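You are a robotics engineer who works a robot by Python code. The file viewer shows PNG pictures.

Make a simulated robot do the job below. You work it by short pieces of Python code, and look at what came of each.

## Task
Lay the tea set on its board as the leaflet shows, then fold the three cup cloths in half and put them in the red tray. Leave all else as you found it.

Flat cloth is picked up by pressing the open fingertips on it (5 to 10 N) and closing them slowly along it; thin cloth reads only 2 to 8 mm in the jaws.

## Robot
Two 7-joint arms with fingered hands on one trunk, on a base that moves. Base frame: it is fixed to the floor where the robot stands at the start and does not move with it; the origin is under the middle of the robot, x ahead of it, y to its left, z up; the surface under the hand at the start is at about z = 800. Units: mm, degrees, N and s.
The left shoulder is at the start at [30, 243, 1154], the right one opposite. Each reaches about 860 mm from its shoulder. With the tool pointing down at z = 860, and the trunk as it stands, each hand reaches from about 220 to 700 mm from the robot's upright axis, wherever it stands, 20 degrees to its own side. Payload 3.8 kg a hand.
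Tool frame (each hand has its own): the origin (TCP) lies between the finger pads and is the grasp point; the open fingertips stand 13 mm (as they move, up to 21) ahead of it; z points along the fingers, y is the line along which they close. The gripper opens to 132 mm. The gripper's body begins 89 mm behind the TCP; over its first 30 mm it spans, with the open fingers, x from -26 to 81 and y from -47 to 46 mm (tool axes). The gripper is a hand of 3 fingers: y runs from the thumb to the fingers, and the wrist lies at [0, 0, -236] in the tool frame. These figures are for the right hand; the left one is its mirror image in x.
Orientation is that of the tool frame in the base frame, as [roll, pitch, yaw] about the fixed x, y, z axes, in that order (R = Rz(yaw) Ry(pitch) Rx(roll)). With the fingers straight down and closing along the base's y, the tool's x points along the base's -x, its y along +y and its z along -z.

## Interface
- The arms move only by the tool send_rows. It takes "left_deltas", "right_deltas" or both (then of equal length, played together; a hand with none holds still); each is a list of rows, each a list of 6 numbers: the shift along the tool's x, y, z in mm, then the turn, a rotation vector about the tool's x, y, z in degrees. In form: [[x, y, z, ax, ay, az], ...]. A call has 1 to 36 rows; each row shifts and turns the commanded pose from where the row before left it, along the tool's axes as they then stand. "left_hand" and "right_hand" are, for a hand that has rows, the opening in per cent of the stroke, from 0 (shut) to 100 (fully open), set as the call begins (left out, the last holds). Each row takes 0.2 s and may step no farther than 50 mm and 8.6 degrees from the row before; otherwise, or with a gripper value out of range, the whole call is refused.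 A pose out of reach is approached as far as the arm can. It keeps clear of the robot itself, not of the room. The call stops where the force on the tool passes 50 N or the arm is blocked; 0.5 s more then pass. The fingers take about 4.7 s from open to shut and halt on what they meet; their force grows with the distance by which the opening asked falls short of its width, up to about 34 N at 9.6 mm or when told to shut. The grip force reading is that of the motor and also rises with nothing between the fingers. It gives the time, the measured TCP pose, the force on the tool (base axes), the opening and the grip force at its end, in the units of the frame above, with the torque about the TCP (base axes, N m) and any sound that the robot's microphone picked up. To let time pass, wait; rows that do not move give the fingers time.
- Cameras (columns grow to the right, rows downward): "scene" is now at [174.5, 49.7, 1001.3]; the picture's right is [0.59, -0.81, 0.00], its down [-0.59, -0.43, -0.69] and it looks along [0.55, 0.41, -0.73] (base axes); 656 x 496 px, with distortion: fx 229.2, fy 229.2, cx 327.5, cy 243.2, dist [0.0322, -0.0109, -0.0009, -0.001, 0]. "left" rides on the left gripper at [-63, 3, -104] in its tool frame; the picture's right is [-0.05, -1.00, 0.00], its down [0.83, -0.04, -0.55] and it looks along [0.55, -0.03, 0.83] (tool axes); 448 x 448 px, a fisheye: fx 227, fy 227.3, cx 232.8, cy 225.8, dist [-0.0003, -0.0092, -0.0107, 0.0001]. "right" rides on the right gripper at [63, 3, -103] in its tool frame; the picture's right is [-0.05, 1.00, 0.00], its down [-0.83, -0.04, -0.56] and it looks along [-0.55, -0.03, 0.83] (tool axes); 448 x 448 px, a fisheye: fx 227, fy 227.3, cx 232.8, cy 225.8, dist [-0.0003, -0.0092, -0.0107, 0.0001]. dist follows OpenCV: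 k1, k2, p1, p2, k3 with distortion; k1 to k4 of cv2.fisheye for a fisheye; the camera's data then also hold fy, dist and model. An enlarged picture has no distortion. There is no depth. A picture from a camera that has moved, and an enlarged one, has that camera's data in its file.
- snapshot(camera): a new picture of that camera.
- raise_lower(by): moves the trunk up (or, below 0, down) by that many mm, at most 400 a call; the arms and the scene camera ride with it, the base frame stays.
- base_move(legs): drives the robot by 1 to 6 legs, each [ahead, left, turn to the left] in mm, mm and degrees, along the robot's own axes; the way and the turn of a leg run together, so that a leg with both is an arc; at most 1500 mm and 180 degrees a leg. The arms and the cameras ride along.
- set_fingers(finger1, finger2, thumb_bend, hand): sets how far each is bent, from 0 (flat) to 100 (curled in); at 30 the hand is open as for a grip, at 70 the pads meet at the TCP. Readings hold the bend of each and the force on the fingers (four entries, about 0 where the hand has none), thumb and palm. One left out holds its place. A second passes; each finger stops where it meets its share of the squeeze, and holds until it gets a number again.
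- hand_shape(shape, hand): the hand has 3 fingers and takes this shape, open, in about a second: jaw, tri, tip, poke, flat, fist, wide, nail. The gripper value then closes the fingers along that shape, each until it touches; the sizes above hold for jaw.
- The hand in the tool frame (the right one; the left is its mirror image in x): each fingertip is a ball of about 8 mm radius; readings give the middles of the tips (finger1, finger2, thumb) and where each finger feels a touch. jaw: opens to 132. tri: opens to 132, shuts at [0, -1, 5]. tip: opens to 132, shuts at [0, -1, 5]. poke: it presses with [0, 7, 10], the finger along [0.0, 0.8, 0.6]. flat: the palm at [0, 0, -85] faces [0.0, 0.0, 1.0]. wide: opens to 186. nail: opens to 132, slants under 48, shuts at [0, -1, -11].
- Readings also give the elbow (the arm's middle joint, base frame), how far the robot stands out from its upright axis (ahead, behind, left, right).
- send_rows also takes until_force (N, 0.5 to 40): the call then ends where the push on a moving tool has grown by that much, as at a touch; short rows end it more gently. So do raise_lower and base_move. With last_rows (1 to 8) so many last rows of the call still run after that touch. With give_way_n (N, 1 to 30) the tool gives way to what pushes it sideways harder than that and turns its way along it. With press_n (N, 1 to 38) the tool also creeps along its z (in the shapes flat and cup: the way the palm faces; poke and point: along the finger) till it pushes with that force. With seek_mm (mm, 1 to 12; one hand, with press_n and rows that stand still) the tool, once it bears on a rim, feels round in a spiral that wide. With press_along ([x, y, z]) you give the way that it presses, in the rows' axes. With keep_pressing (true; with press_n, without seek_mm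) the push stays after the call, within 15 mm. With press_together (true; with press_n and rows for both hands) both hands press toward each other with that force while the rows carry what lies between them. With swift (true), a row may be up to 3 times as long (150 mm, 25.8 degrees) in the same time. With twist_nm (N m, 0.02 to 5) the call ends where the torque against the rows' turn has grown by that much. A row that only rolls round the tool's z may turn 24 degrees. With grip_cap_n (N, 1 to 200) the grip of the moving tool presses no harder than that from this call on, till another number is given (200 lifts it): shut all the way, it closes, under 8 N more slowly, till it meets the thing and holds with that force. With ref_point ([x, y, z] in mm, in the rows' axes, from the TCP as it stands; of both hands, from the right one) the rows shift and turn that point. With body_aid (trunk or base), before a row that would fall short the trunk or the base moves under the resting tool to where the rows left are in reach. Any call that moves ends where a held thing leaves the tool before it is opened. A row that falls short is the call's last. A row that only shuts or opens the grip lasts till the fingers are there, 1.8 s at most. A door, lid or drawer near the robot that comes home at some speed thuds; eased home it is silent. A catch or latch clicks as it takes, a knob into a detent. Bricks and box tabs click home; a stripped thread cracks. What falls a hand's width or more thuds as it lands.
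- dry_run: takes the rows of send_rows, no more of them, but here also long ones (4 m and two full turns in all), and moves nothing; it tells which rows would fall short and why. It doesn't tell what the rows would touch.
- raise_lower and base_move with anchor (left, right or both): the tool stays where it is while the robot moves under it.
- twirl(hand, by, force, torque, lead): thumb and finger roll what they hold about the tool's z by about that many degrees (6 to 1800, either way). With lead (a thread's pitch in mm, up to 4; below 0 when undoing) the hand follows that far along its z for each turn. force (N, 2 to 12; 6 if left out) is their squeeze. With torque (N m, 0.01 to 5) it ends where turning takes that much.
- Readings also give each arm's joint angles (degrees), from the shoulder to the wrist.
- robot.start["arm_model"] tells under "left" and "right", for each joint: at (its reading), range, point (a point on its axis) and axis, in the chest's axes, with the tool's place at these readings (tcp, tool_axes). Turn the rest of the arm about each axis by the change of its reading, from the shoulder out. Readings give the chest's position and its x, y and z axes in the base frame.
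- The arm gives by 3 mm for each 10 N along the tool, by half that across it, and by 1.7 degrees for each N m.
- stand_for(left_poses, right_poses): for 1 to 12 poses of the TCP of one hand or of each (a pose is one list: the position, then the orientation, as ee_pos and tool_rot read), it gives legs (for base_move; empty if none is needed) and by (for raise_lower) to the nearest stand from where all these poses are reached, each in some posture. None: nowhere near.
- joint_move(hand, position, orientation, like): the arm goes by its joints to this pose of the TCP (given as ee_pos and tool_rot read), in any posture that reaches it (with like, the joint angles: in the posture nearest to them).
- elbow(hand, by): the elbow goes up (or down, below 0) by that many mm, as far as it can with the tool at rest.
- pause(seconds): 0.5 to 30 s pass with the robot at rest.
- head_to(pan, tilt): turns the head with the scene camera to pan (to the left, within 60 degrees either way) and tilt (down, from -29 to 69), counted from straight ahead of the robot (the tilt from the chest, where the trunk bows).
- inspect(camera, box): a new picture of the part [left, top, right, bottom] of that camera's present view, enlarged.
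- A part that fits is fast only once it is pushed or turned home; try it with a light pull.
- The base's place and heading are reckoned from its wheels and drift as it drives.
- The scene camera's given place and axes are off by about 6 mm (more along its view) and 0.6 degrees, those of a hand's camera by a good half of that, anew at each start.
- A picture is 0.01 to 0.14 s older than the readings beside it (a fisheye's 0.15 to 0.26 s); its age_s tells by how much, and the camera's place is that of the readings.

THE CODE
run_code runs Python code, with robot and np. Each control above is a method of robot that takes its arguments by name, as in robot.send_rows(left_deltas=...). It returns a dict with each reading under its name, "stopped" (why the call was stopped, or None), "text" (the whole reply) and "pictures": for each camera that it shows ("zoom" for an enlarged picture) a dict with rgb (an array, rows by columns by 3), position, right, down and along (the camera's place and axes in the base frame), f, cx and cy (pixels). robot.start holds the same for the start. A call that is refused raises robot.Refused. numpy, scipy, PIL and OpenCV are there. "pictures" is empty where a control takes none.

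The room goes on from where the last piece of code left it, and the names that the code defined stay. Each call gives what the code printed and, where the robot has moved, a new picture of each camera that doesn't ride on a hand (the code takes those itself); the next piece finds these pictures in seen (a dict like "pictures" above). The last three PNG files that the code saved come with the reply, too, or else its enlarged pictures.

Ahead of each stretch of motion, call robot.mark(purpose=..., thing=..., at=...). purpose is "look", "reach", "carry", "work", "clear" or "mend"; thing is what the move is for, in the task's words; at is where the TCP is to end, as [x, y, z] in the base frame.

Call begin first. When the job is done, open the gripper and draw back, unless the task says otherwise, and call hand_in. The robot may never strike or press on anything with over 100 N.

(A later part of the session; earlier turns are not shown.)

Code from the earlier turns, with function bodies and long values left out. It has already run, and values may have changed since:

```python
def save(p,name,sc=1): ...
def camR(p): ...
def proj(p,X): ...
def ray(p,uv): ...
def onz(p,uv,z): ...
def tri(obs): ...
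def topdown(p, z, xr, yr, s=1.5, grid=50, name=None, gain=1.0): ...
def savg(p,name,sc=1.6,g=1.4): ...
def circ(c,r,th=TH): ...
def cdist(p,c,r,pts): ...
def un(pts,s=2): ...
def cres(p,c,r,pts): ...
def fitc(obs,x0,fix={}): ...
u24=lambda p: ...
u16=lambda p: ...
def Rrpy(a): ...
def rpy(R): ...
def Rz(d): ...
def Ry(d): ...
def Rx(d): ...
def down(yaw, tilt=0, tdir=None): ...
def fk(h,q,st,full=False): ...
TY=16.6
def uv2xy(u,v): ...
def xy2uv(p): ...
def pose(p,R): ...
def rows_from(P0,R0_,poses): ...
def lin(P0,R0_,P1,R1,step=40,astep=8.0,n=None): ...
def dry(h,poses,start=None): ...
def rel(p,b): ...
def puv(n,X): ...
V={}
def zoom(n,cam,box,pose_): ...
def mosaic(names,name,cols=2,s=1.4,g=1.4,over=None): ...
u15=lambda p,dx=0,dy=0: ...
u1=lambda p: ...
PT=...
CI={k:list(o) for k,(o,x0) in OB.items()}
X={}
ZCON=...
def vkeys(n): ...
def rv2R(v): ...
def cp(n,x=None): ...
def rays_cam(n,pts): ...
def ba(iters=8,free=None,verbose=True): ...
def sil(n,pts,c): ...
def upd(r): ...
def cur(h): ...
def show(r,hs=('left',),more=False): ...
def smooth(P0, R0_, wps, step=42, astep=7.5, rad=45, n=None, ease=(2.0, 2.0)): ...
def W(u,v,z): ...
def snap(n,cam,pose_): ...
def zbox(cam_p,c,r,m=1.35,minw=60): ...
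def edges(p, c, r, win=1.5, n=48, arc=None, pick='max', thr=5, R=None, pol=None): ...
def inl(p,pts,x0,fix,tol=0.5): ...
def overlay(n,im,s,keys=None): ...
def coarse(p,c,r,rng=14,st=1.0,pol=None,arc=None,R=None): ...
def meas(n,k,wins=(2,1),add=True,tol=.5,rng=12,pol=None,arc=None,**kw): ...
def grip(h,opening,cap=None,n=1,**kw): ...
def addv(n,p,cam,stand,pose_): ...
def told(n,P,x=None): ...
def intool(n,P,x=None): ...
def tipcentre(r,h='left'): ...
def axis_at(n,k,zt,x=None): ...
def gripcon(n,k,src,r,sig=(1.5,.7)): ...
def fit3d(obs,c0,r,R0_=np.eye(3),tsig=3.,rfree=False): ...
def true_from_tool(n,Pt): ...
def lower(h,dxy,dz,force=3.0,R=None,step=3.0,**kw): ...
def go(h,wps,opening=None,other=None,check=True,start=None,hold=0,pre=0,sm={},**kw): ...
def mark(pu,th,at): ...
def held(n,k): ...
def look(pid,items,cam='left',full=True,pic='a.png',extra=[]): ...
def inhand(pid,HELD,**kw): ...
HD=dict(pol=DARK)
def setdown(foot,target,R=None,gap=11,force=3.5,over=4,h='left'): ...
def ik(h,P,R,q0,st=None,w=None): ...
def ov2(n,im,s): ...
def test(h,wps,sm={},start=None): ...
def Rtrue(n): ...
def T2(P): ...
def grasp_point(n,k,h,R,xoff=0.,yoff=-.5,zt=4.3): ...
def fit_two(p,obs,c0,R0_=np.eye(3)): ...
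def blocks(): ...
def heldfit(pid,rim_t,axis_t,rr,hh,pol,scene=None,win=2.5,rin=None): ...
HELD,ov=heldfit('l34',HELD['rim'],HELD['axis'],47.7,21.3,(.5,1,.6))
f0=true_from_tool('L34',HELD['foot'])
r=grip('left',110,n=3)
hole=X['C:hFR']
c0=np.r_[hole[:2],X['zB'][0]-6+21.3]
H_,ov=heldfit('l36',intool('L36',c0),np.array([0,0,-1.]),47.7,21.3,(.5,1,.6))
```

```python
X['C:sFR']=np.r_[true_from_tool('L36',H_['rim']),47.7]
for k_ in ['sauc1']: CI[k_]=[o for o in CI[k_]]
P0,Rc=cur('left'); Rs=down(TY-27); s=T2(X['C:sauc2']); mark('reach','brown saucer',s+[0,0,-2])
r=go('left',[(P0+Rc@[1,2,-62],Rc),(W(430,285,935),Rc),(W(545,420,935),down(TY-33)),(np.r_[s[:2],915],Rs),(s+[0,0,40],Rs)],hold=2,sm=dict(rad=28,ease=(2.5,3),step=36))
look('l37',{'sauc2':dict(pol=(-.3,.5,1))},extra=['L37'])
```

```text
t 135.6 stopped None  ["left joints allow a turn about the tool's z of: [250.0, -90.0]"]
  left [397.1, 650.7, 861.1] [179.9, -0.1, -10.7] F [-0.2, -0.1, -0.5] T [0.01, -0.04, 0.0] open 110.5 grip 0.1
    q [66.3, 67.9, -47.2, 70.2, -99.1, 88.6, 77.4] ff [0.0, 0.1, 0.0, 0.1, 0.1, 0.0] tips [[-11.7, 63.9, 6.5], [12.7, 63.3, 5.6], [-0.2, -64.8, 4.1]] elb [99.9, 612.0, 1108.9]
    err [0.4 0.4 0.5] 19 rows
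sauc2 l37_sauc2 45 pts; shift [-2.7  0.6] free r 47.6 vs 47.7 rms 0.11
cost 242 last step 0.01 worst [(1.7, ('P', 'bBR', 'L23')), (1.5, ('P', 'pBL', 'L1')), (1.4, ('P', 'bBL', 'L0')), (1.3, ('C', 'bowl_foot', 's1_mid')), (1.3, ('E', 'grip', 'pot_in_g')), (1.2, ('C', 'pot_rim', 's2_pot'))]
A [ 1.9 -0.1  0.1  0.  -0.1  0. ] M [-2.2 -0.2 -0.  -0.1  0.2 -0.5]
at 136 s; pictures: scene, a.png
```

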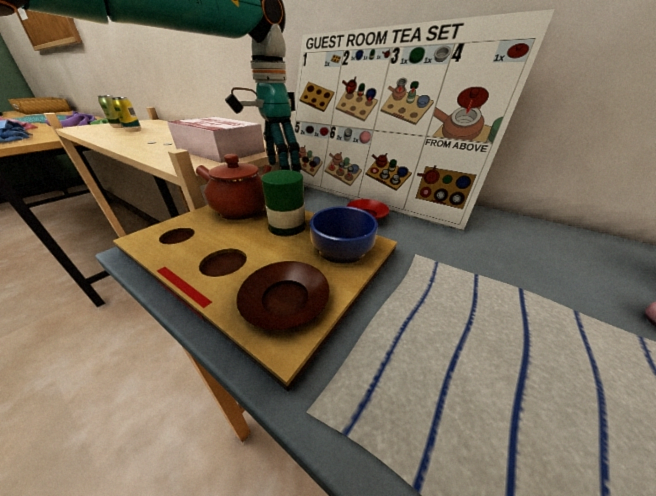

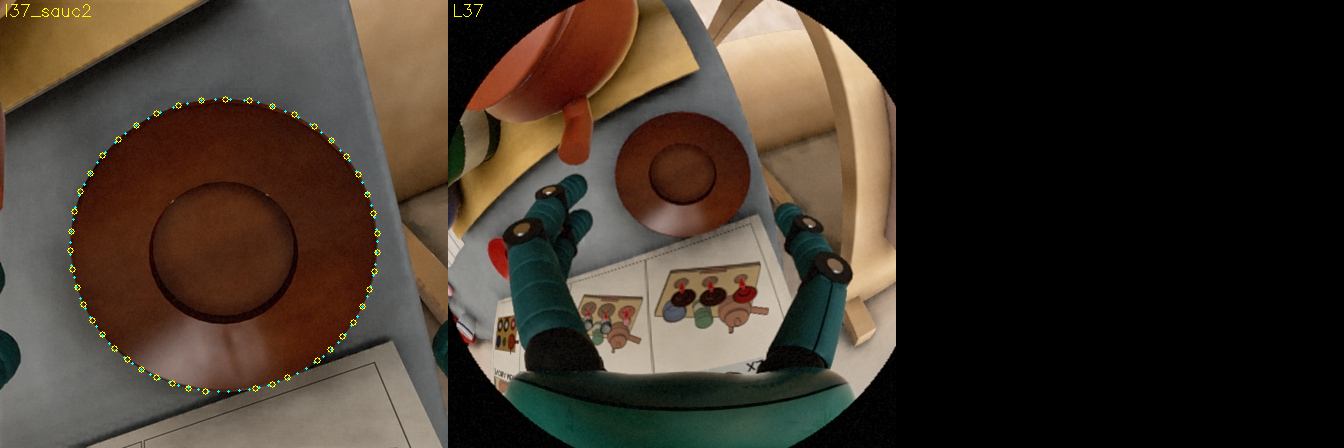

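```python
Pg=grasp_point('L37','sauc2',14,Rs,0.3,0.0,5.0); print(Pg)
r=go('left',[(Pg,Rs)],sm=dict(step=14,ease=(1.5,2.5)))
if r and not r['stopped']:
    r=grip('left',72,cap=7,n=4); print(r.get('left_touch'))
    X['A:l38']=X['A:l37'].copy(); t=r['left_touch']
    zf=np.mean([a[2] for a in t[:2] if a]) if any(t[:2]) else -3; zt=t[2][2] if t[2] else -3
    HELD,ov=heldfit('l38',[0,0,(zf+zt)/2],np.array([0,(zf-zt)/92,-1.]),47.7,21.3,(-.3,.5,1))
    mosaic(['l38_held','L38'],'a.png',s=1.4,over=ov)
```

```text
[393.7 651.  817.7]
t 137.3 stopped None  ["left joints allow a turn about the tool's z of: [250.0, -90.0]"]
  left [393.8, 650.9, 817.9] [179.9, -0.1, -10.3] F [0.1, -0.2, 0.0] T [0.03, 0.02, 0.0] open 110.5 grip 0.1
    q [63.2, 65.7, -48.2, 68.3, -100.6, 84.2, 77.0] ff [0.0, 0.1, 0.0, 0.0, 0.0, 0.1] tips [[-11.7, 63.9, 6.5], [12.7, 63.3, 5.6], [-0.2, -64.8, 4.1]] elb [100.1, 608.9, 1090.1]
    err [ 0.1 -0.1  0.2] 6 rows
t 139.5 stopped None  ["left joints allow a turn about the tool's z of: [250.0, -90.0]"]
  left [393.9, 650.8, 817.7] [179.9, -0.1, -10.3] F [0.1, -0.2, 0.1] T [0.03, 0.02, 0.0] open 73.4 grip 5.0
    q [63.1, 65.7, -48.2, 68.4, -100.6, 84.1, 77.0] ff [2.6, 3.9, 0.0, 0.0, 6.6, 0.0] tips [[-11.9, 41.9, 5.2], [11.8, 42.0, 5.1], [-0.7, -51.3, 4.3]] elb [100.1, 608.9, 1090.1]
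[[-9.2, 47.0, -14.3], [9.8, 46.8, -15.5], [1.2, -45.9, -3.5]]
held: rim [ 1.5  1.8 -8.3] axis [ -3.5 -11.8 -99.2] tilt 7.2 err 0.55 65
at 140 s; pictures: scene, a.png
```

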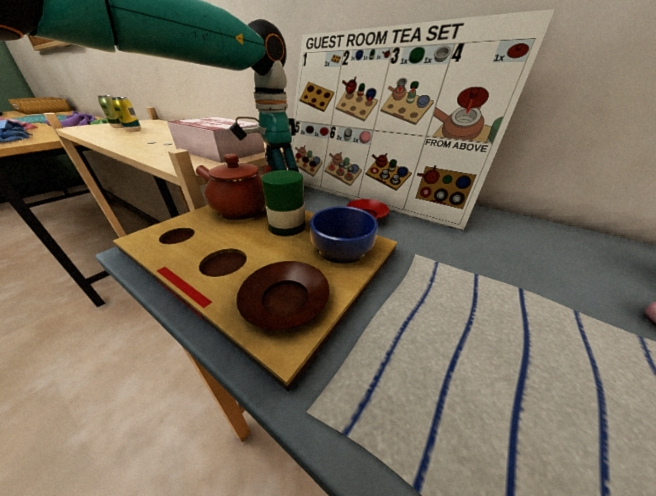

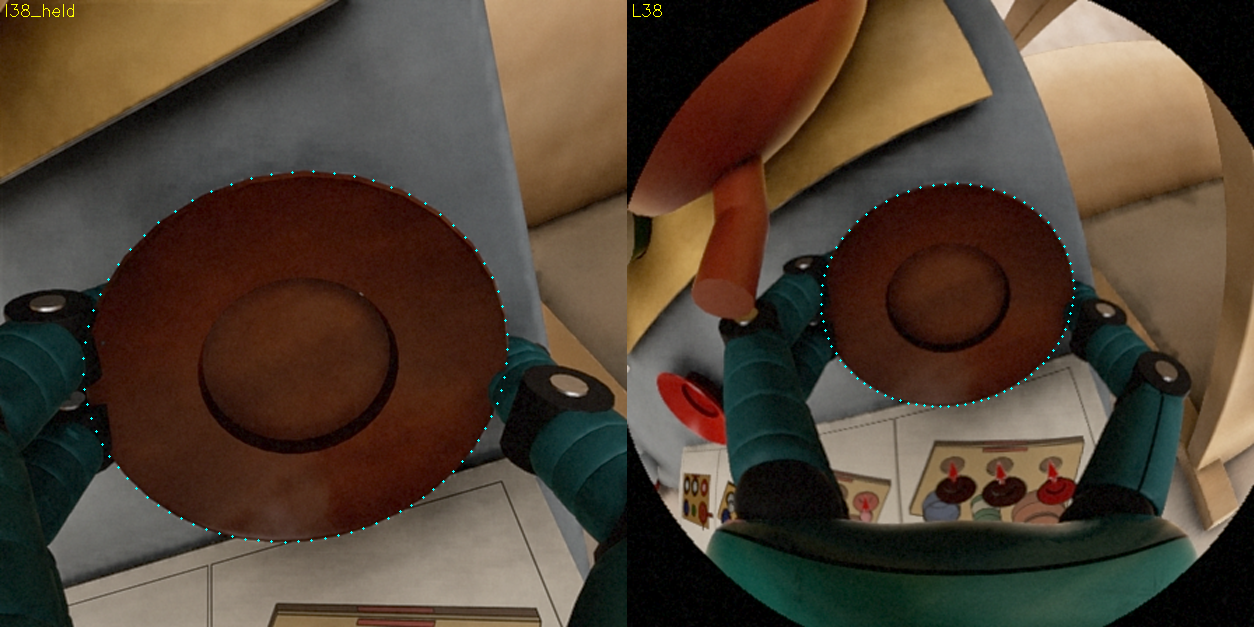

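```python
P0,Rc=cur('left'); Rq=down(TY-45); hole=X['C:hFM']; Pq=T2(np.r_[hole[:2],X['zB'][0]+10])-Rq@HELD['foot']+np.r_[uv2xy(1.5,.5),0]; print(Pq)
wp=[(P0+np.r_[uv2xy(8,2),45],Rc),(W(570,508,948),Rc),(W(360,400,948),Rq),(np.r_[Pq[:2],905],Rq),(Pq,Rq)]
mark('carry','brown saucer',Pq+[0,0,-9])
r=go('left',wp,hold=2,sm=dict(step=28,rad=32,ease=(4,4)))
if r:
    print(r.get('left_touch')); X['A:l39']=X['A:l34'].copy()
    look('l39',{'hFL':HD},pic=None)
    HELD,ov=heldfit('l39',HELD['rim'],HELD['axis'],47.7,21.3,(.5,1,.6))
    f0=true_from_tool('L39',HELD['foot']); print(f0,X['C:hFM'])
    zoom('s39z','scene',[155,205,285,305],'s34')
    mosaic(['L39','s39z'],'a.png',s=1.4,over=lambda n,im,s:(ov(n,im,s),overlay(n,im,s,['hFM','hFL'])))
```

```text
[201.9 462.4 840.7]
t 144.4 stopped None  ["left joints allow a turn about the tool's z of: [280.0, -70.0]"]
  left [201.9, 462.1, 840.0] [-179.9, 0.0, -28.2] F [0.2, 0.1, -0.2] T [-0.02, 0.03, 0.0] open 73.4 grip 4.4
    q [44.2, 89.4, -46.5, 136.5, -103.1, 76.6, 106.2] ff [2.6, 3.9, 0.0, 0.1, 6.5, 0.0] tips [[-11.9, 41.9, 5.2], [11.8, 42.0, 5.1], [-0.7, -51.3, 4.3]] elb [-23.9, 642.0, 1152.0]
    err [-0.  -0.3 -0.7] 24 rows
[[-8.3, 47.5, -14.0], [9.8, 47.1, -14.9], [1.5, -45.7, -4.3]]
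hFL l39_hFL 48 pts; shift [-0.5  0.1] free r 23.4 vs 23.5 rms 0.19
cost 243 last step 0.01 worst [(1.7, ('P', 'bBR', 'L23')), (1.5, ('P', 'pBL', 'L1')), (1.4, ('P', 'bBL', 'L0')), (1.3, ('C', 'bowl_foot', 's1_mid')), (1.3, ('E', 'grip', 'pot_in_g')), (1.2, ('C', 'pot_rim', 's2_pot'))]
A [-1.  -0.8  0.  -0.   0.   0. ] M [-2.2 -0.2 -0.  -0.1  0.2 -0.5]
held: rim [ 1.2  1.9 -8.4] axis [ -3.  -12.1 -99.2] tilt 7.1 err 0.62 67
[199.8 454.  827.3] [200.2 454.4 818.   28.9]
at 144 s; pictures: scene, a.png
```

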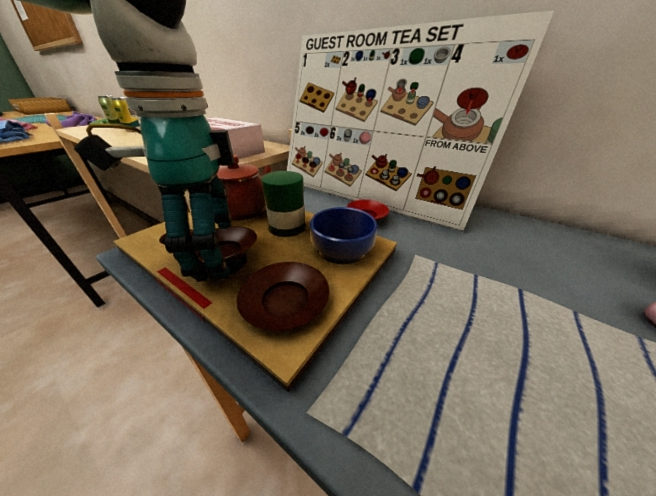

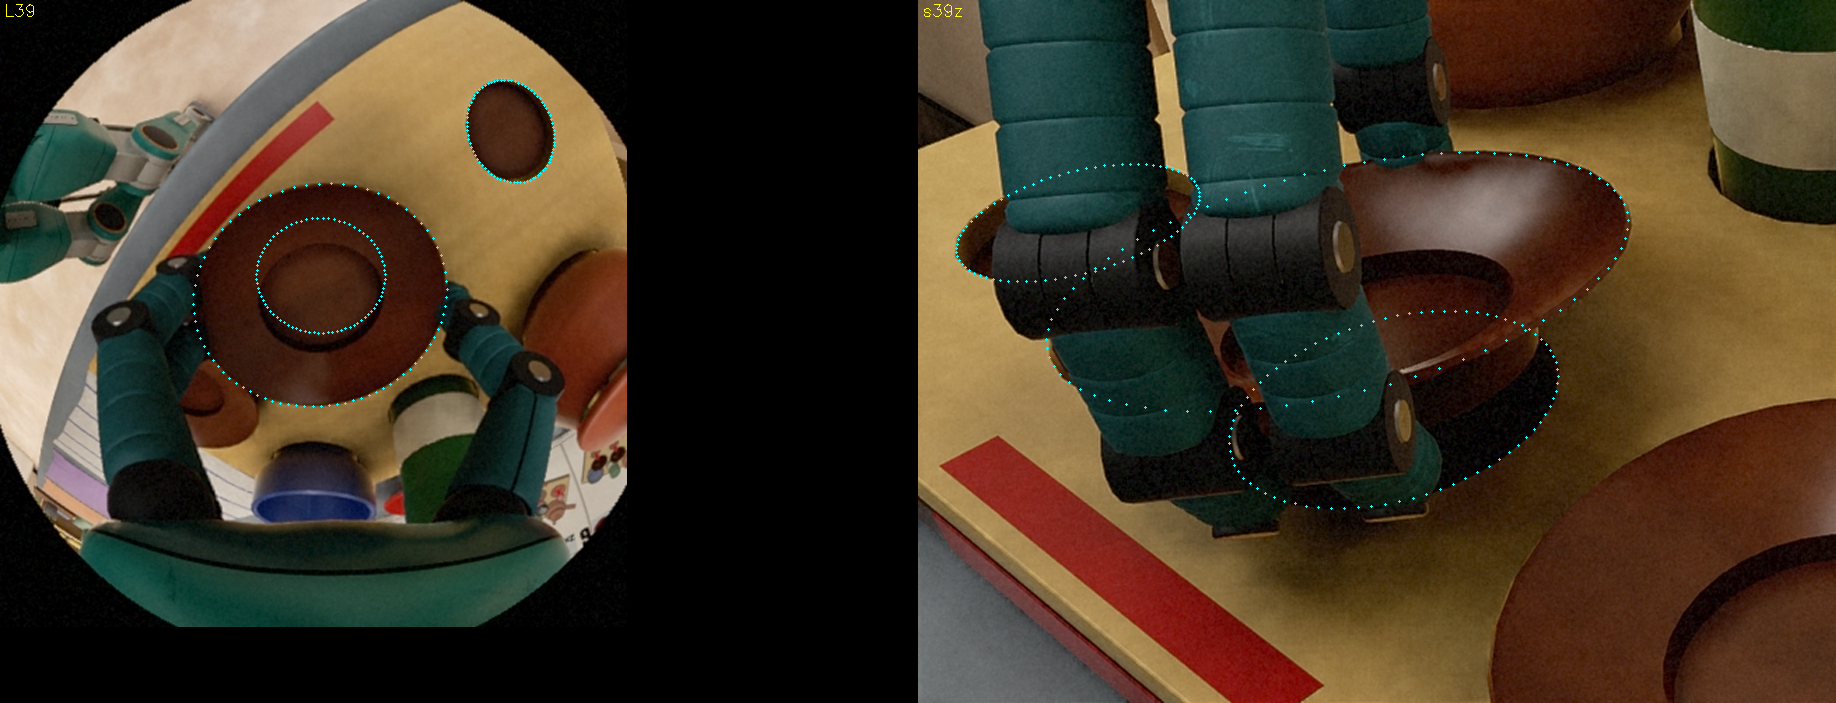

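```python
r=lower('left',[0.4,0.4],11,force=1.8,step=2.2)
mark('clear','brown saucer',cur('left')[0]); r=grip('left',108,n=3)
X['A:l40']=X['A:l39'].copy()
look('l40',{'hFL':HD},pic=None,full=False)
hole=X['C:hFM']; c0=np.r_[hole[:2],X['zB'][0]-6+20.5]
H_,ov=heldfit('l40',intool('L40',c0),np.array([0,0,-1.]),47.7,21.3,(.5,1,.6)); print(true_from_tool('L40',H_['rim']),c0)
zoom('s40','scene',[155,205,285,305],'s34'); mosaic(['l40_held','s40'],'a.png',s=1.4,over=ov)
```

```text
t 145.9 stopped stopped in row 5 (left hand): the force on the tool changed by as much as was asked; the commanded pose now lies on the row's line, as far along as the tool got  ["left joints allow a turn about the tool's z of: [280.0, -70.0]", "stopped in row 5 (left hand): the force on the tool changed by as much as was asked; the commanded pose now lies on the row's line, as far along as the tool got"]
  left [202.8, 463.0, 833.5] [-179.9, 0.1, -28.2] F [-0.3, -0.1, -0.2] T [-0.01, -0.04, 0.0] open 73.1 grip 4.8
    q [43.7, 88.7, -46.9, 135.8, -104.1, 76.4, 106.0] ff [2.2, 3.8, 0.0, 0.0, 5.7, 0.0] tips [[-11.9, 41.9, 5.2], [11.8, 42.0, 5.1], [-0.7, -51.3, 4.3]] elb [-23.2, 642.0, 1147.1]
    went [ 0.9  0.9 -6.5]
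t 147.9 stopped None  ["left joints allow a turn about the tool's z of: [280.0, -70.0]"]
  left [202.7, 462.9, 833.5] [-179.9, 0.0, -28.2] F [-0.1, 0.0, -0.5] T [0.0, -0.02, 0.0] open 108.4 grip 0.0
    q [43.7, 88.7, -46.9, 135.8, -104.2, 76.4, 106.1] ff [0.0, 0.1, 0.0, 0.0, 0.0, 0.0] tips [[-11.7, 61.9, 5.4], [11.5, 61.8, 4.9], [0.6, -62.7, 4.8]] elb [-23.2, 642.0, 1147.1]
hFL l40_hFL 46 pts; shift [0.  0.3] free r 23.5 vs 23.5 rms 0.21
cost 1 last step 0.0 worst [(0.3, ('prior', 'A:l40')), (0.1, ('C', 'hFL', 'l40_hFL'))]
A [-1.  -0.8 -0.4 -0.   0.   0. ] M [-2.2 -0.2 -0.  -0.1  0.2 -0.5]
held: rim [1.5 3.4 1.2] axis [  -0.6    0.2 -100. ] tilt 0.4 err 0.2 70
[200.9 455.9 831.9] [200.2 454.4 832.4]
at 148 s; pictures: scene, a.png
```

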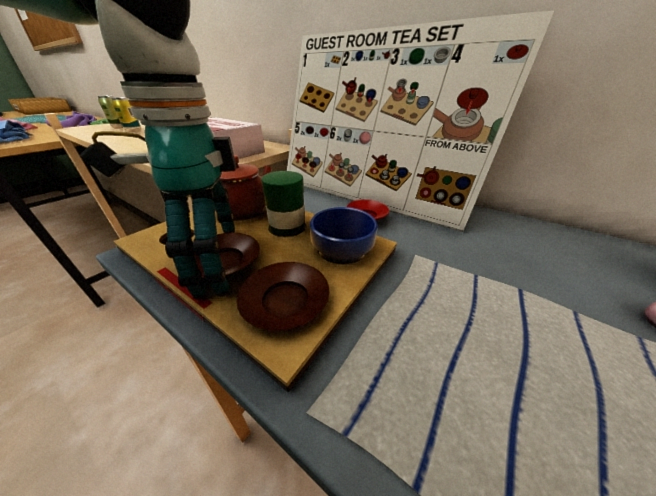

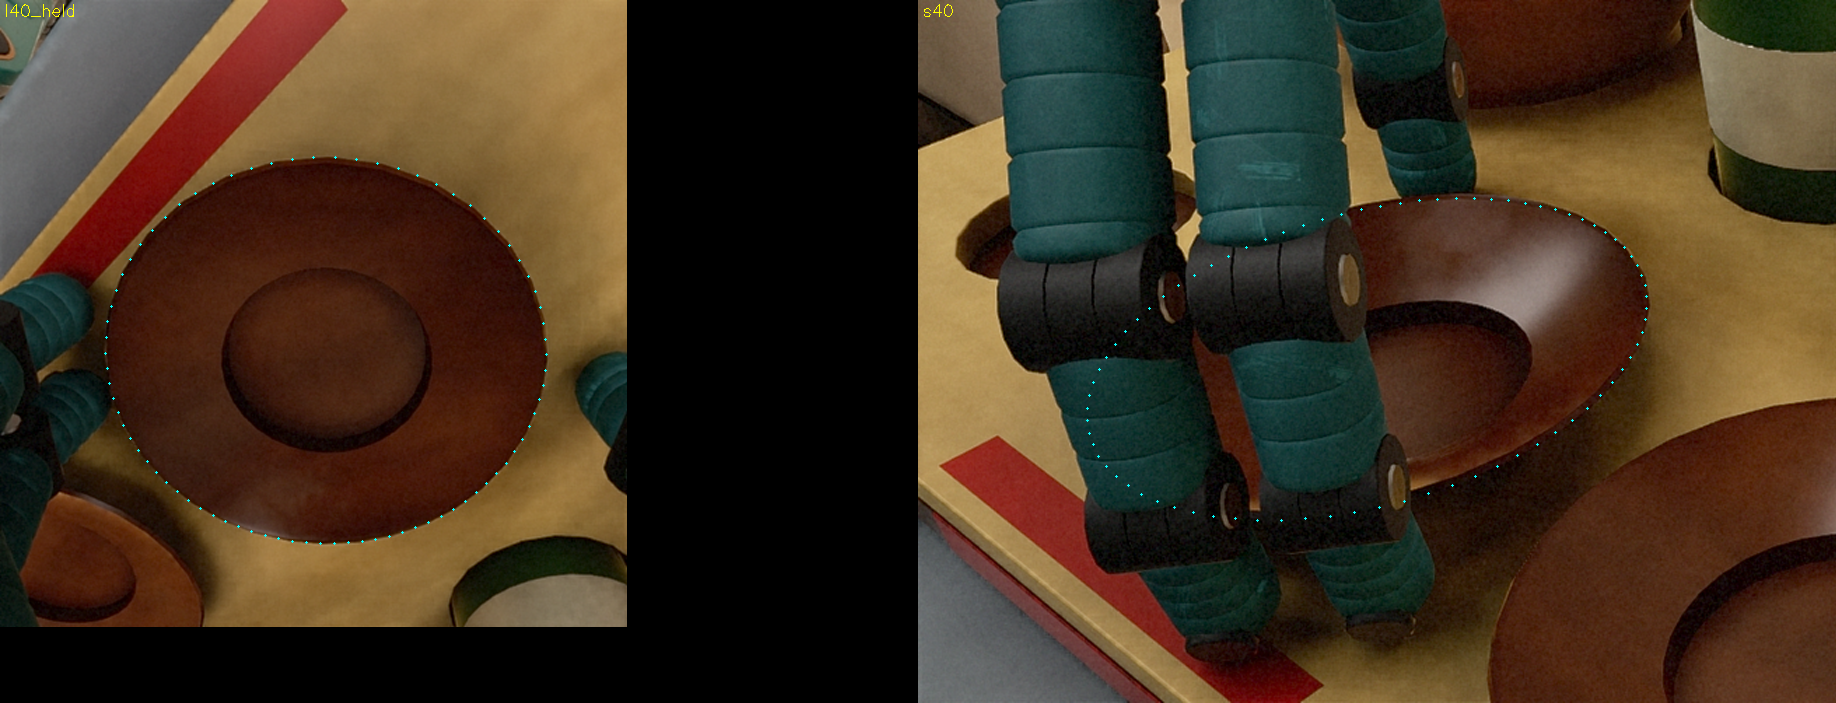

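```python
X['C:sFM']=np.r_[true_from_tool('L40',H_['rim']),47.7]
P0,Rc=cur('left'); Rs=down(TY-45); s=T2(X['C:dish']); mark('reach','red dish',s+[0,0,-3])
r=go('left',[(P0+Rc@[1,2,-65],Rc),(W(372,325,938),Rs),(W(530,295,935),Rs),(np.r_[s[:2],900],Rs),(s+[0,0,40],Rs)],hold=2,sm=dict(rad=28,ease=(2.5,3),step=36))
look('l41',{'dish':dict(pol=(-1,1,1))},extra=['L41'])
```

```text
t 151.2 stopped None  ["left joints allow a turn about the tool's z of: [260.0, -90.0]"]
  left [463.0, 445.2, 861.5] [179.9, 0.1, -28.5] F [0.1, -0.2, -0.2] T [0.04, 0.01, 0.0] open 108.4 grip 0.1
    q [75.3, 50.6, -53.6, 81.4, -104.4, 93.2, 88.2] ff [0.0, 0.0, 0.0, 0.0, 0.0, 0.1] tips [[-11.7, 61.9, 5.4], [11.5, 61.8, 4.9], [0.6, -62.7, 4.8]] elb [185.0, 552.9, 1088.9]
    err [-0.  -1.5  0.5] 16 rows
dish l41_dish 48 pts; shift [-0.7  0.4] free r 39.9 vs 39.8 rms 0.1
cost 244 last step 0.01 worst [(1.7, ('P', 'bBR', 'L23')), (1.4, ('P', 'pBL', 'L1')), (1.4, ('P', 'bBL', 'L0')), (1.3, ('C', 'bowl_foot', 's1_mid')), (1.3, ('E', 'grip', 'pot_in_g')), (1.2, ('C', 'pot_rim', 's2_pot'))]
A [ 0.7 -0.3 -0.2  0.  -0.   0. ] M [-2.2 -0.2 -0.  -0.1  0.2 -0.5]
at 151 s; pictures: scene, a.png
```

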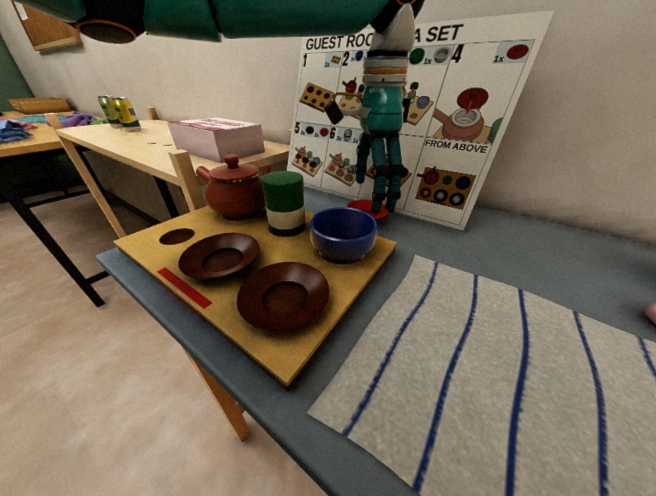

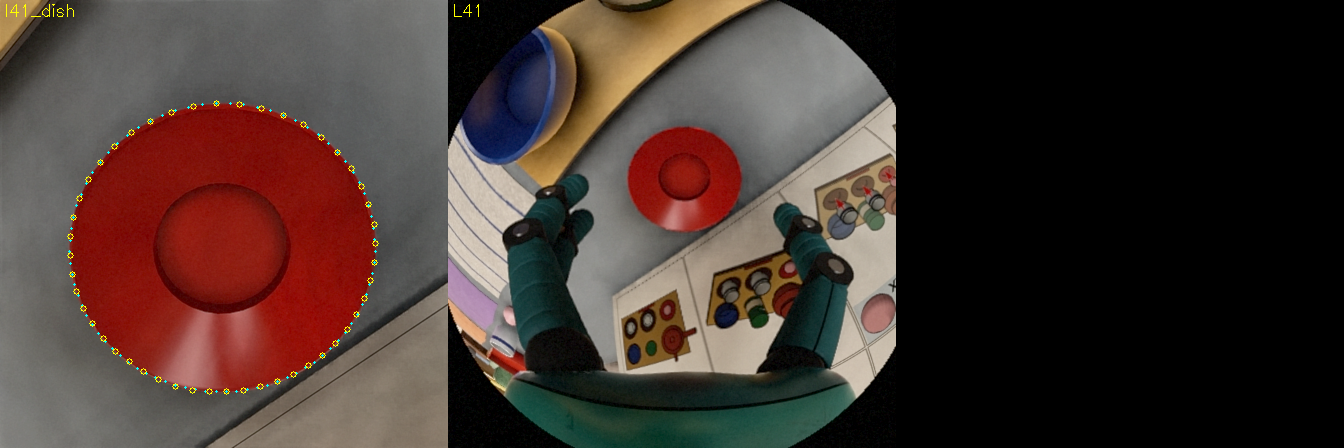

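```python
Pg=grasp_point('L41','dish',15,Rs,0.3,0.0,5.0); print(Pg)
r=go('left',[(Pg,Rs)],opening=94,sm=dict(step=14,ease=(1.5,2.5)))
if r and not r['stopped']:
    r=grip('left',57,cap=7,n=4); print(r.get('left_touch'))
    X['A:l42']=X['A:l41'].copy(); t=r['left_touch']
    zf=np.mean([a[2] for a in t[:2] if a]) if any(t[:2]) else -3; zt=t[2][2] if t[2] else -3
    HELD,ov=heldfit('l42',[0,0,(zf+zt)/2],np.array([0,(zf-zt)/76,-1.]),39.8,22,(-1,1,1))
    zoom('s42','scene',[325,165,415,235],'s34')
    mosaic(['l42_held','s42'],'a.png',s=1.4,over=ov)
```

```text
[462.  447.2 819.1]
t 152.7 stopped None  ["left joints allow a turn about the tool's z of: [260.0, -100.0]"]
  left [462.0, 447.1, 819.1] [179.9, 0.1, -28.5] F [-0.1, 0.0, -0.1] T [0.0, -0.02, 0.0] open 93.2 grip 0.0
    q [72.3, 48.9, -55.2, 79.2, -106.8, 89.0, 86.9] ff [0.1, 0.0, 0.0, 0.0, 0.0, 0.0] tips [[-12.2, 55.4, 4.8], [12.0, 55.5, 5.3], [0.5, -55.5, 3.7]] elb [181.9, 549.0, 1070.0]
    err [ 0.  -0.1 -0. ] 6 rows
t 155.2 stopped None  ["left joints allow a turn about the tool's z of: [260.0, -100.0]"]
  left [462.0, 447.1, 819.2] [179.9, 0.1, -28.5] F [-0.4, -0.1, -0.2] T [0.01, -0.06, 0.01] open 58.0 grip 3.6
    q [72.3, 48.9, -55.2, 79.2, -106.9, 89.0, 86.9] ff [0.9, 1.4, 0.0, 0.0, 2.4, 0.0] tips [[-11.9, 34.0, 6.0], [11.0, 33.8, 4.8], [-1.4, -42.4, 3.7]] elb [181.9, 549.0, 1070.0]
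[[-7.5, 40.7, -13.5], [10.5, 40.0, -13.8], [-0.4, -35.3, 1.9]]
held: rim [ 2.7  2.6 -5.4] axis [ -3.  -18.7 -98.2] tilt 11.0 err 0.78 68
at 155 s; pictures: scene, a.png
```

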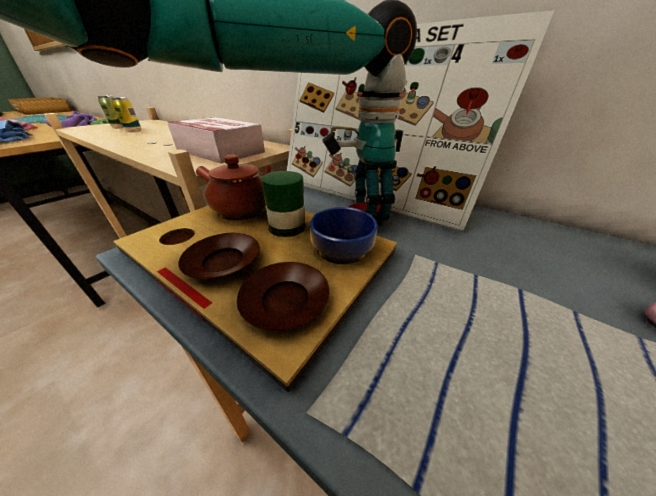

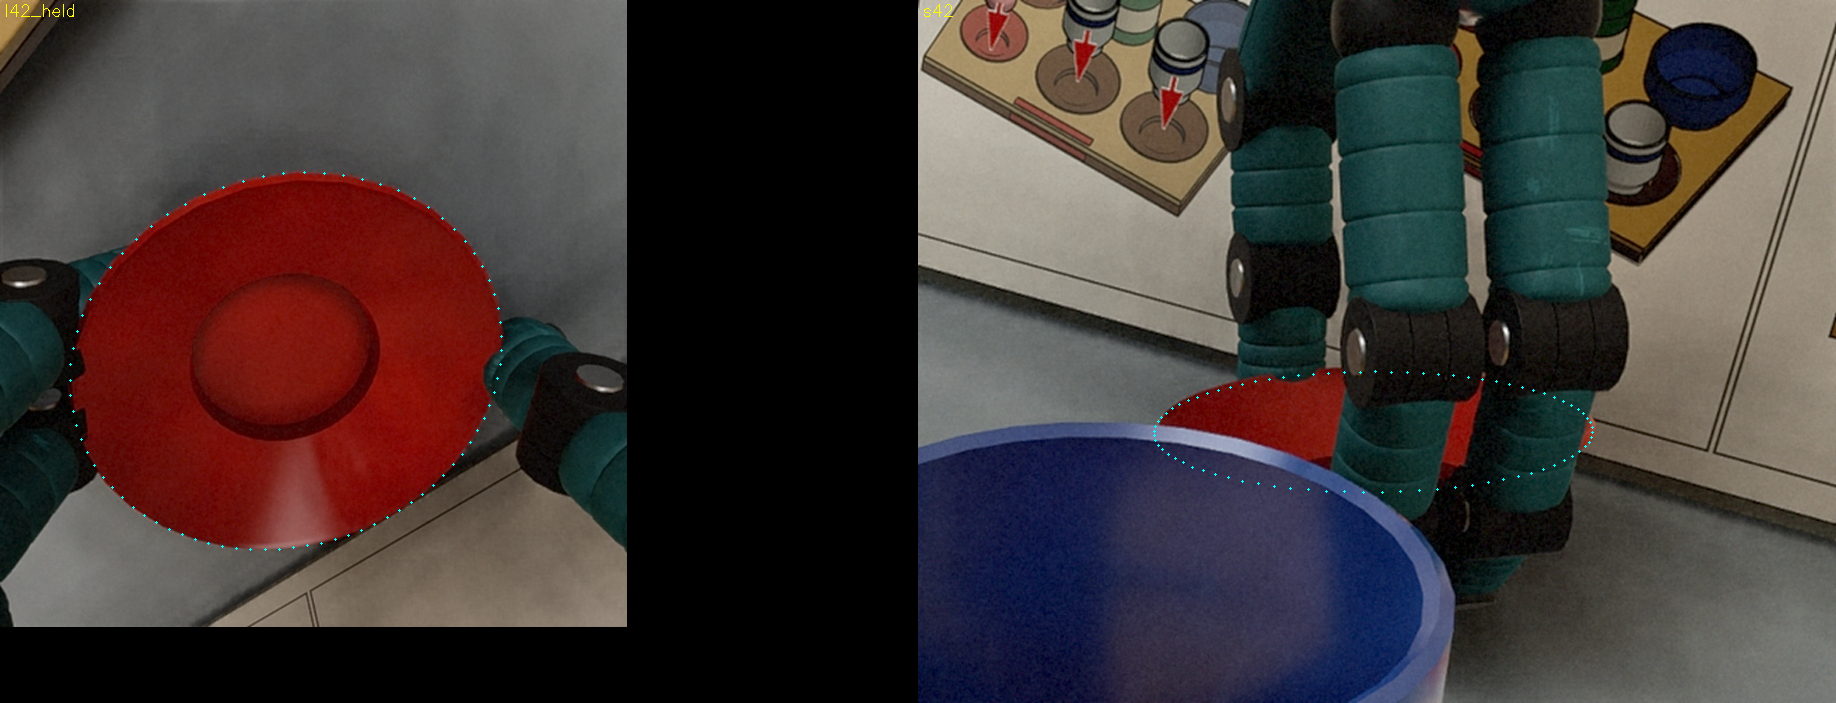

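```python
P0,Rc=cur('left')
r=upd(robot.send_rows(left_deltas=[[0,0,1.5,0,0,0],[0,0,1.5,0,0,0],[0]*6,[0]*6])); show(r); print(r.get('left_touch'))
X['A:l43']=X['A:l41'].copy()
HELD,ov=heldfit('l43',HELD['rim']+[0,0,-2],HELD['axis'],39.8,22,(-1,1,1)); mosaic(['l43_held'],'a.png',s=1.4,over=ov,cols=1)
```

```text
t 156.4 stopped None  ["left joints allow a turn about the tool's z of: [260.0, -100.0]"]
  left [462.2, 446.7, 816.8] [-180.0, 0.1, -28.5] F [-0.4, -0.5, 1.2] T [0.05, -0.06, 0.01] open 57.6 grip 2.7
    q [72.1, 48.7, -55.3, 79.0, -107.0, 88.8, 86.8] ff [0.7, 1.9, 0.0, 0.0, 2.1, 0.0] tips [[-11.2, 32.9, 4.5], [11.0, 33.8, 4.8], [-0.2, -40.6, 3.8]] elb [182.1, 549.0, 1069.0]
[[-8.0, 40.0, -15.4], [11.6, 41.1, -15.1], [-0.6, -35.4, -2.2]]
held: rim [ 2.7  2.8 -7.3] axis [ -0.8 -16.1 -98.7] tilt 9.3 err 0.74 69
at 156 s; pictures: scene, a.png
```

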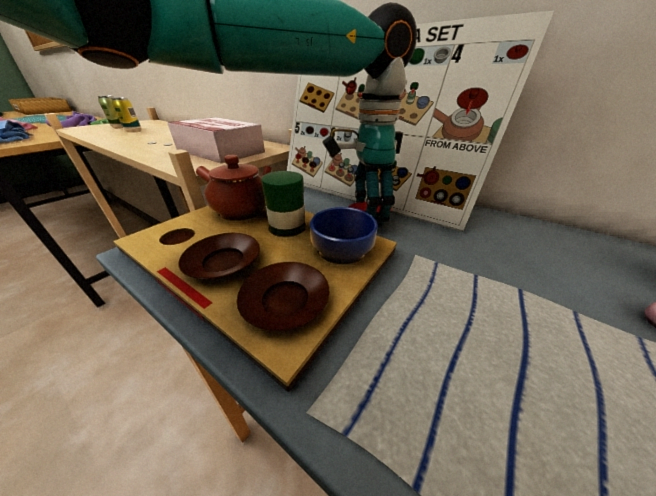

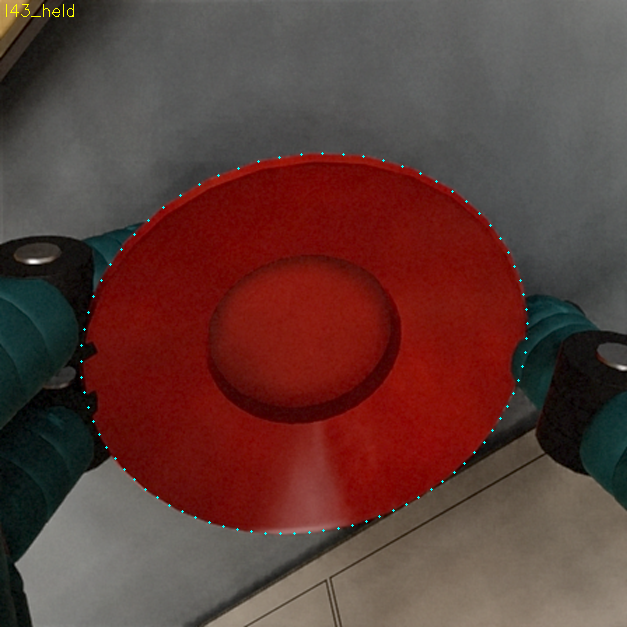

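```python
r=grip('left',53.5,cap=6,n=2); t=r['left_touch']; print(t)
if all(t) and t[2][2]<0 and r['left_grasp_force']>3:
    zf=(t[0][2]+t[1][2])/2; zt=t[2][2]; X['A:l44']=X['A:l41'].copy()
    HELD,ov=heldfit('l44',[2.7,2.5,(zf+zt)/2+1],np.array([0,(zf-zt)/76,-1.]),39.8,22,(-1,1,1))
    P0,Rc=cur('left'); Rq=down(TY-45); hole=X['C:hFL']; Pq=T2(np.r_[hole[:2],X['zB'][0]+10])-Rq@HELD['foot']+[1,.8,0]; print(Pq)
    wp=[(P0+np.r_[uv2xy(-3,0),60],Rc),(W(545,315,948),Rc),(W(355,462,948),Rq),(np.r_[Pq[:2],905],Rq),(Pq,Rq)]
    mark('carry','red dish',Pq+[0,0,-8])
    r=go('left',wp,hold=2,sm=dict(step=28,rad=32,ease=(4,4)))
    if r:
        print(r.get('left_touch')); X['A:l45']=X['A:l39'].copy()
        snap('L45','left','l45'); zoom('s45z','scene',[125,185,235,270],'s34')
        mosaic(['L45','s45z'],'a.png',s=1.6,over=lambda n,im,s:overlay(n,im,s,['hFL']))
```

```text
t 157.1 stopped None  ["left joints allow a turn about the tool's z of: [260.0, -100.0]"]
  left [462.2, 446.9, 816.6] [179.9, 0.1, -28.5] F [-0.3, -0.4, 0.5] T [0.04, -0.03, 0.01] open 55.8 grip 5.8
    q [72.1, 48.7, -55.3, 79.0, -107.0, 88.8, 86.8] ff [2.3, 3.9, 0.1, 0.0, 6.3, 0.1] tips [[-12.1, 31.8, 5.3], [12.6, 33.3, 5.5], [0.2, -39.9, 5.3]] elb [182.1, 549.1, 1067.8]
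[[-8.0, 40.8, -15.5], [10.9, 40.7, -15.2], [0.0, -35.4, -3.5]]
held: rim [ 2.8  3.  -7.6] axis [ -0.8 -15.9 -98.7] tilt 9.3 err 0.67 67
[168.7 569.9 842. ]
t 162.0 stopped None  ["left joints allow a turn about the tool's z of: [250.0, -90.0]"]
  left [168.0, 570.4, 840.7] [-179.7, 0.0, -28.3] F [0.0, 0.2, -0.3] T [-0.05, -0.01, 0.0] open 55.8 grip 6.3
    q [33.5, 108.2, -46.7, 126.6, -92.0, 57.3, 82.2] ff [2.4, 4.0, 0.0, 0.1, 6.6, 0.0] tips [[-12.1, 31.8, 5.3], [12.6, 33.3, 5.5], [0.2, -39.9, 5.3]] elb [-76.9, 628.1, 1238.0]
    err [-0.7  0.5 -1.3] 24 rows
[[-8.2, 40.5, -14.9], [10.8, 41.1, -15.7], [0.4, -34.5, -2.0]]
at 162 s; pictures: scene
```

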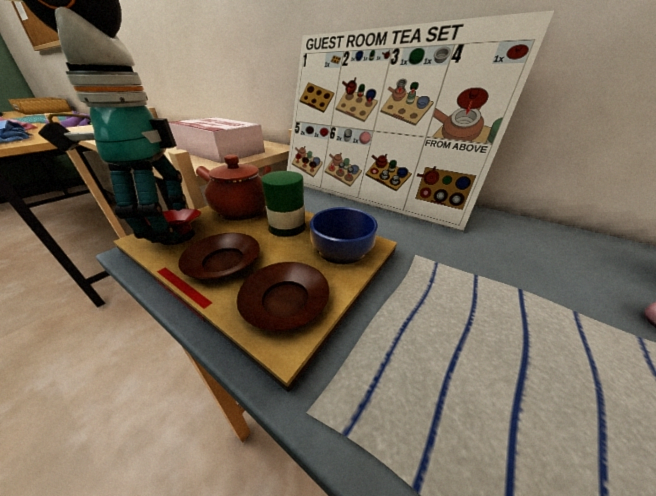

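```python
print('L45' in V,'s45z' in V)
mosaic(['L45','s45z'],'c.png',s=1.6,over=lambda n,im,s:overlay(n,im,s,['hFL','sFM']))
print(proj(cp('L45'),X['P:bFL']),proj(cp('L45'),X['P:bBL']))
```

```text
True True
[231.4  62. ] [382.3 287.4]
at 162 s; pictures: none, as the robot has not moved
```

```python
mosaic(['L45','s45z'],'a.png',s=1.4,over=lambda n,im,s:overlay(n,im,s,['hFL','sFM']))
```

```text
at 162 s; pictures: a.png
```

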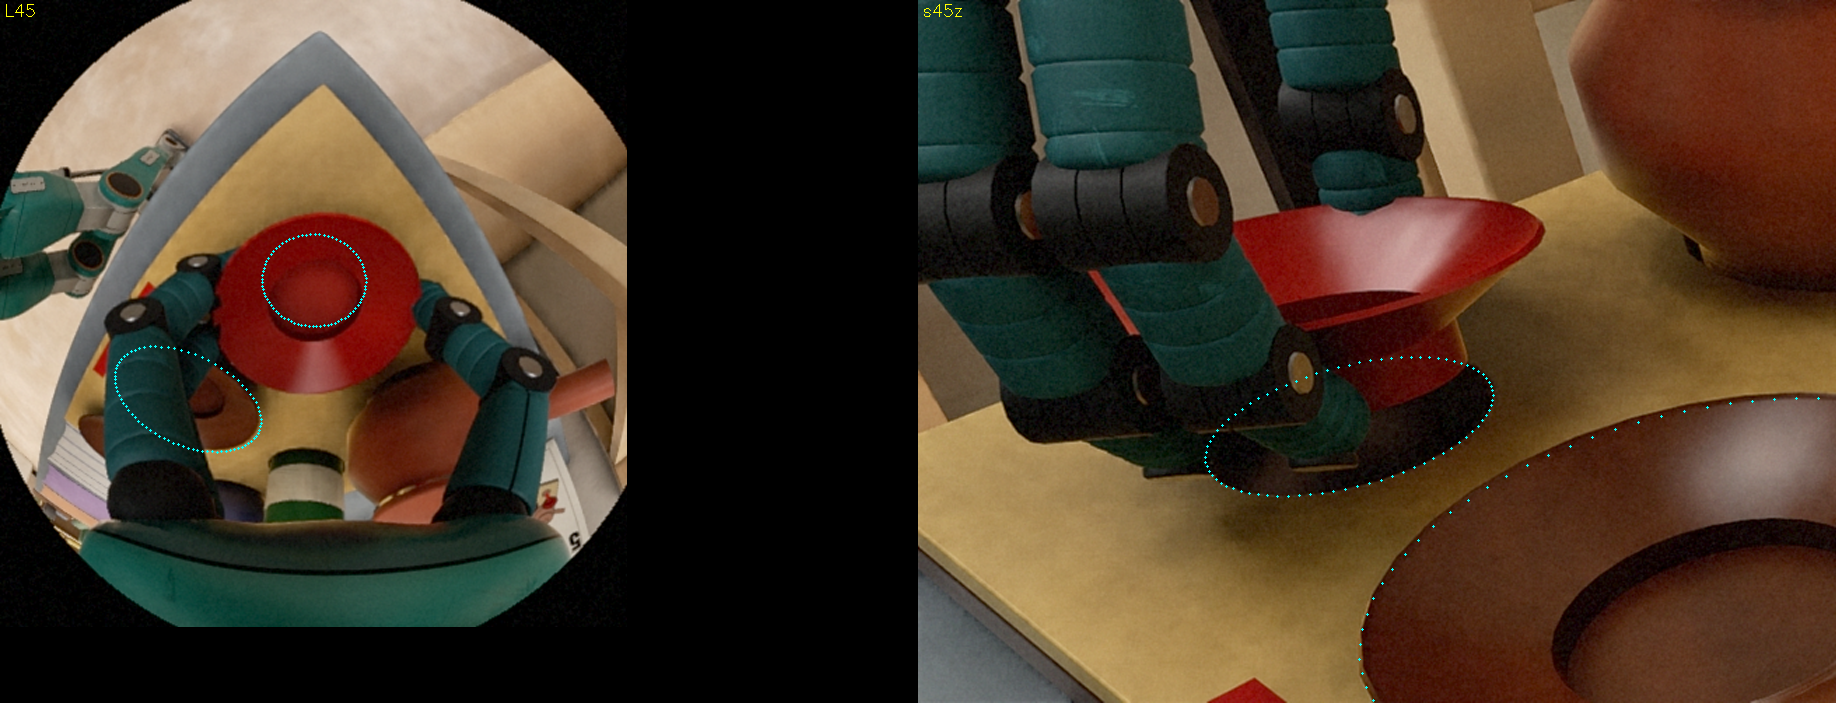

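```python
PT['bFL'].append(('L45',un([(324,84)],1.4))); ba(); print(X['A:l45'])
so=un(np.array([(1240,214),(1300,203),(1440,197),(1510,206),(1545,230),(1520,262),(1460,288),(1380,308),(1320,318)])-[918,0],1.4)
H1,ov=heldfit('l45',HELD['rim'],HELD['axis'],39.8,22,(-.2,1,.6)); print(true_from_tool('L45',H1['foot']),X['C:hFL'])
H2,ov=heldfit('l45',HELD['rim'],HELD['axis'],39.8,22,(-.2,1,.6),scene=(cp('s45z'),so)); print(true_from_tool('L45',H2['foot']))
mosaic(['l45_held','s45z'],'a.png',s=1.4,over=ov)
```

```text
cost 244 last step 0.01 worst [(1.7, ('P', 'bBR', 'L23')), (1.4, ('P', 'pBL', 'L1')), (1.4, ('P', 'bBL', 'L0')), (1.3, ('C', 'bowl_foot', 's1_mid')), (1.3, ('E', 'grip', 'pot_in_g')), (1.2, ('C', 'pot_rim', 's2_pot'))]
[ 0.1 -0.8 -0.1 -0.  -0.   0. ]
held: rim [ 2.5  3.2 -7.8] axis [ -0.9 -17.6 -98.4] tilt 9.8 err 0.6 68
[166.6 559.5 826.8] [166.6 559.4 818.1  23.5]
held: rim [ 2.1  3.1 -9.1] axis [  1.8 -17.6 -98.4] tilt 9.9 err 1.04 64
[165.7 560.  828.1]
at 162 s; pictures: a.png
```

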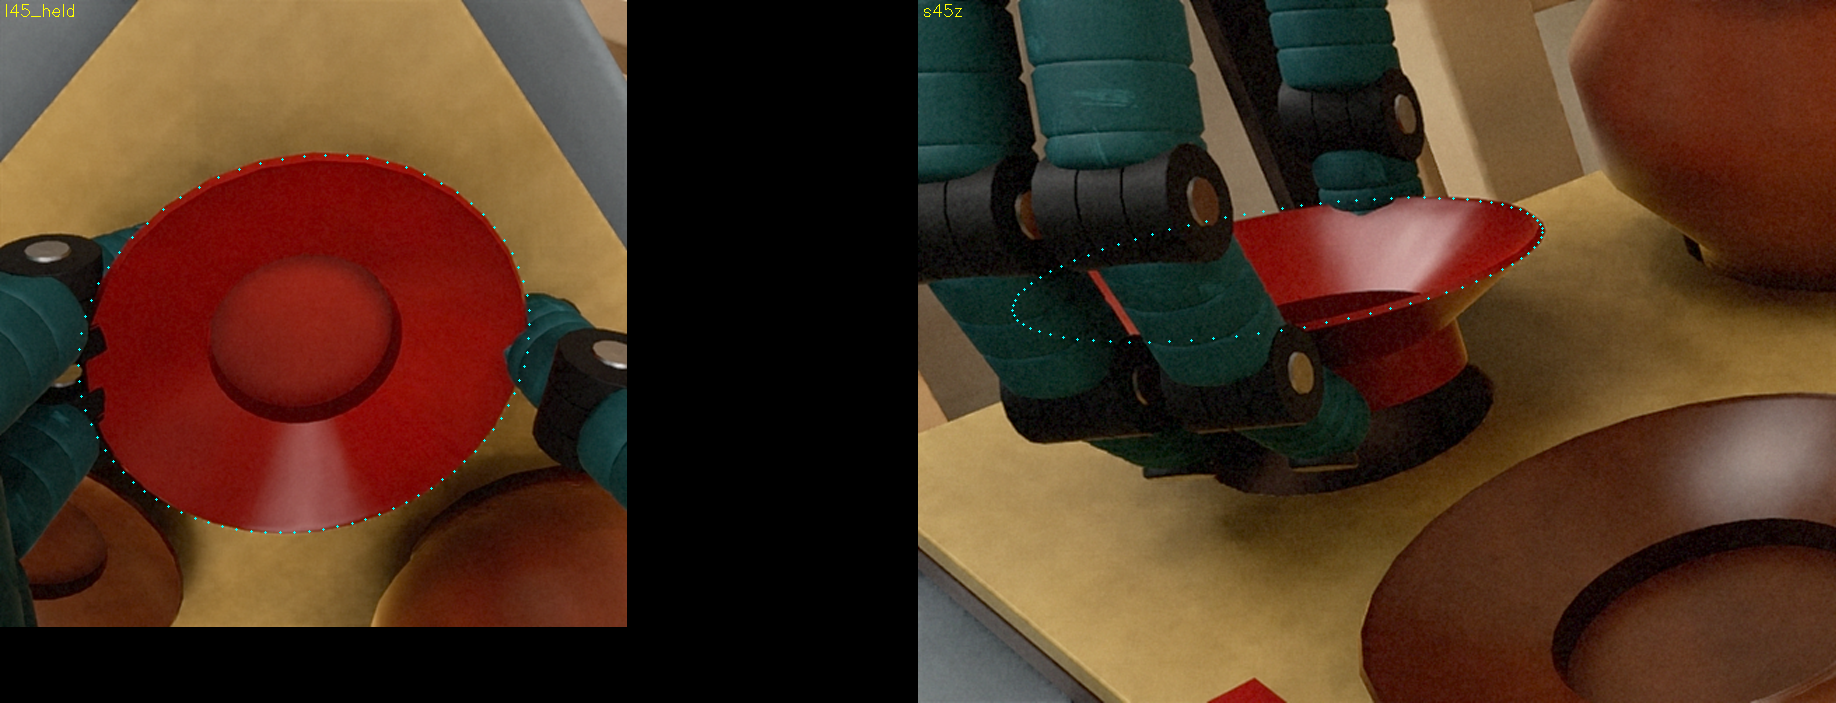

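```python
r=lower('left',[0.3,-0.2],12,force=1.8,step=2.4)
mark('clear','red dish',cur('left')[0]); r=grip('left',99,n=3)
X['A:l46']=X['A:l45'].copy(); snap('L46','left','l46')
hole=X['C:hFL']; c0=np.r_[hole[:2],X['zB'][0]-6+21.5]
H_,ov=heldfit('l46',intool('L46',c0),np.array([0,0,-1.]),39.8,22,(-.2,1,.6)); print(true_from_tool('L46',H_['rim']),c0)
zoom('s46','scene',[125,185,235,270],'s34'); mosaic(['l46_held','s46'],'a.png',s=1.4,over=ov)
```

```text
t 163.4 stopped stopped in row 5 (left hand): the force on the tool changed by as much as was asked; the commanded pose now lies on the row's line, as far along as the tool got  ["left joints allow a turn about the tool's z of: [250.0, -90.0]", "stopped in row 5 (left hand): the force on the tool changed by as much as was asked; the commanded pose now lies on the row's line, as far along as the tool got"]
  left [168.8, 569.8, 834.0] [-179.7, 0.0, -28.3] F [0.2, 0.2, 0.4] T [-0.05, 0.08, 0.0] open 55.8 grip 6.2
    q [33.2, 107.0, -46.8, 126.1, -93.2, 57.5, 82.7] ff [3.0, 3.8, 0.1, 0.0, 6.6, 0.0] tips [[-12.1, 31.8, 5.3], [12.6, 33.3, 5.5], [0.2, -39.9, 5.3]] elb [-75.9, 630.0, 1231.8]
    went [ 0.8 -0.6 -6.7]
t 165.4 stopped None  ["left joints allow a turn about the tool's z of: [250.0, -90.0]"]
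  left [168.8, 569.9, 833.9] [-179.7, 0.0, -28.3] F [0.4, 0.0, 0.1] T [0.0, 0.06, 0.0] open 100.1 grip 0.1
    q [33.2, 107.0, -46.8, 126.2, -93.3, 57.4, 82.7] ff [0.0, 0.0, 0.0, 0.0, 0.1, 0.0] tips [[-11.7, 57.8, 5.3], [11.8, 56.6, 5.0], [-0.3, -58.1, 4.1]] elb [-75.9, 630.0, 1231.8]
held: rim [3.1 7.5 0.8] axis [  -0.   -0. -100.] tilt 0.3 err 0.44 71
[167.5 558.3 833. ] [166.6 559.4 833.4]
at 165 s; pictures: scene, a.png
```

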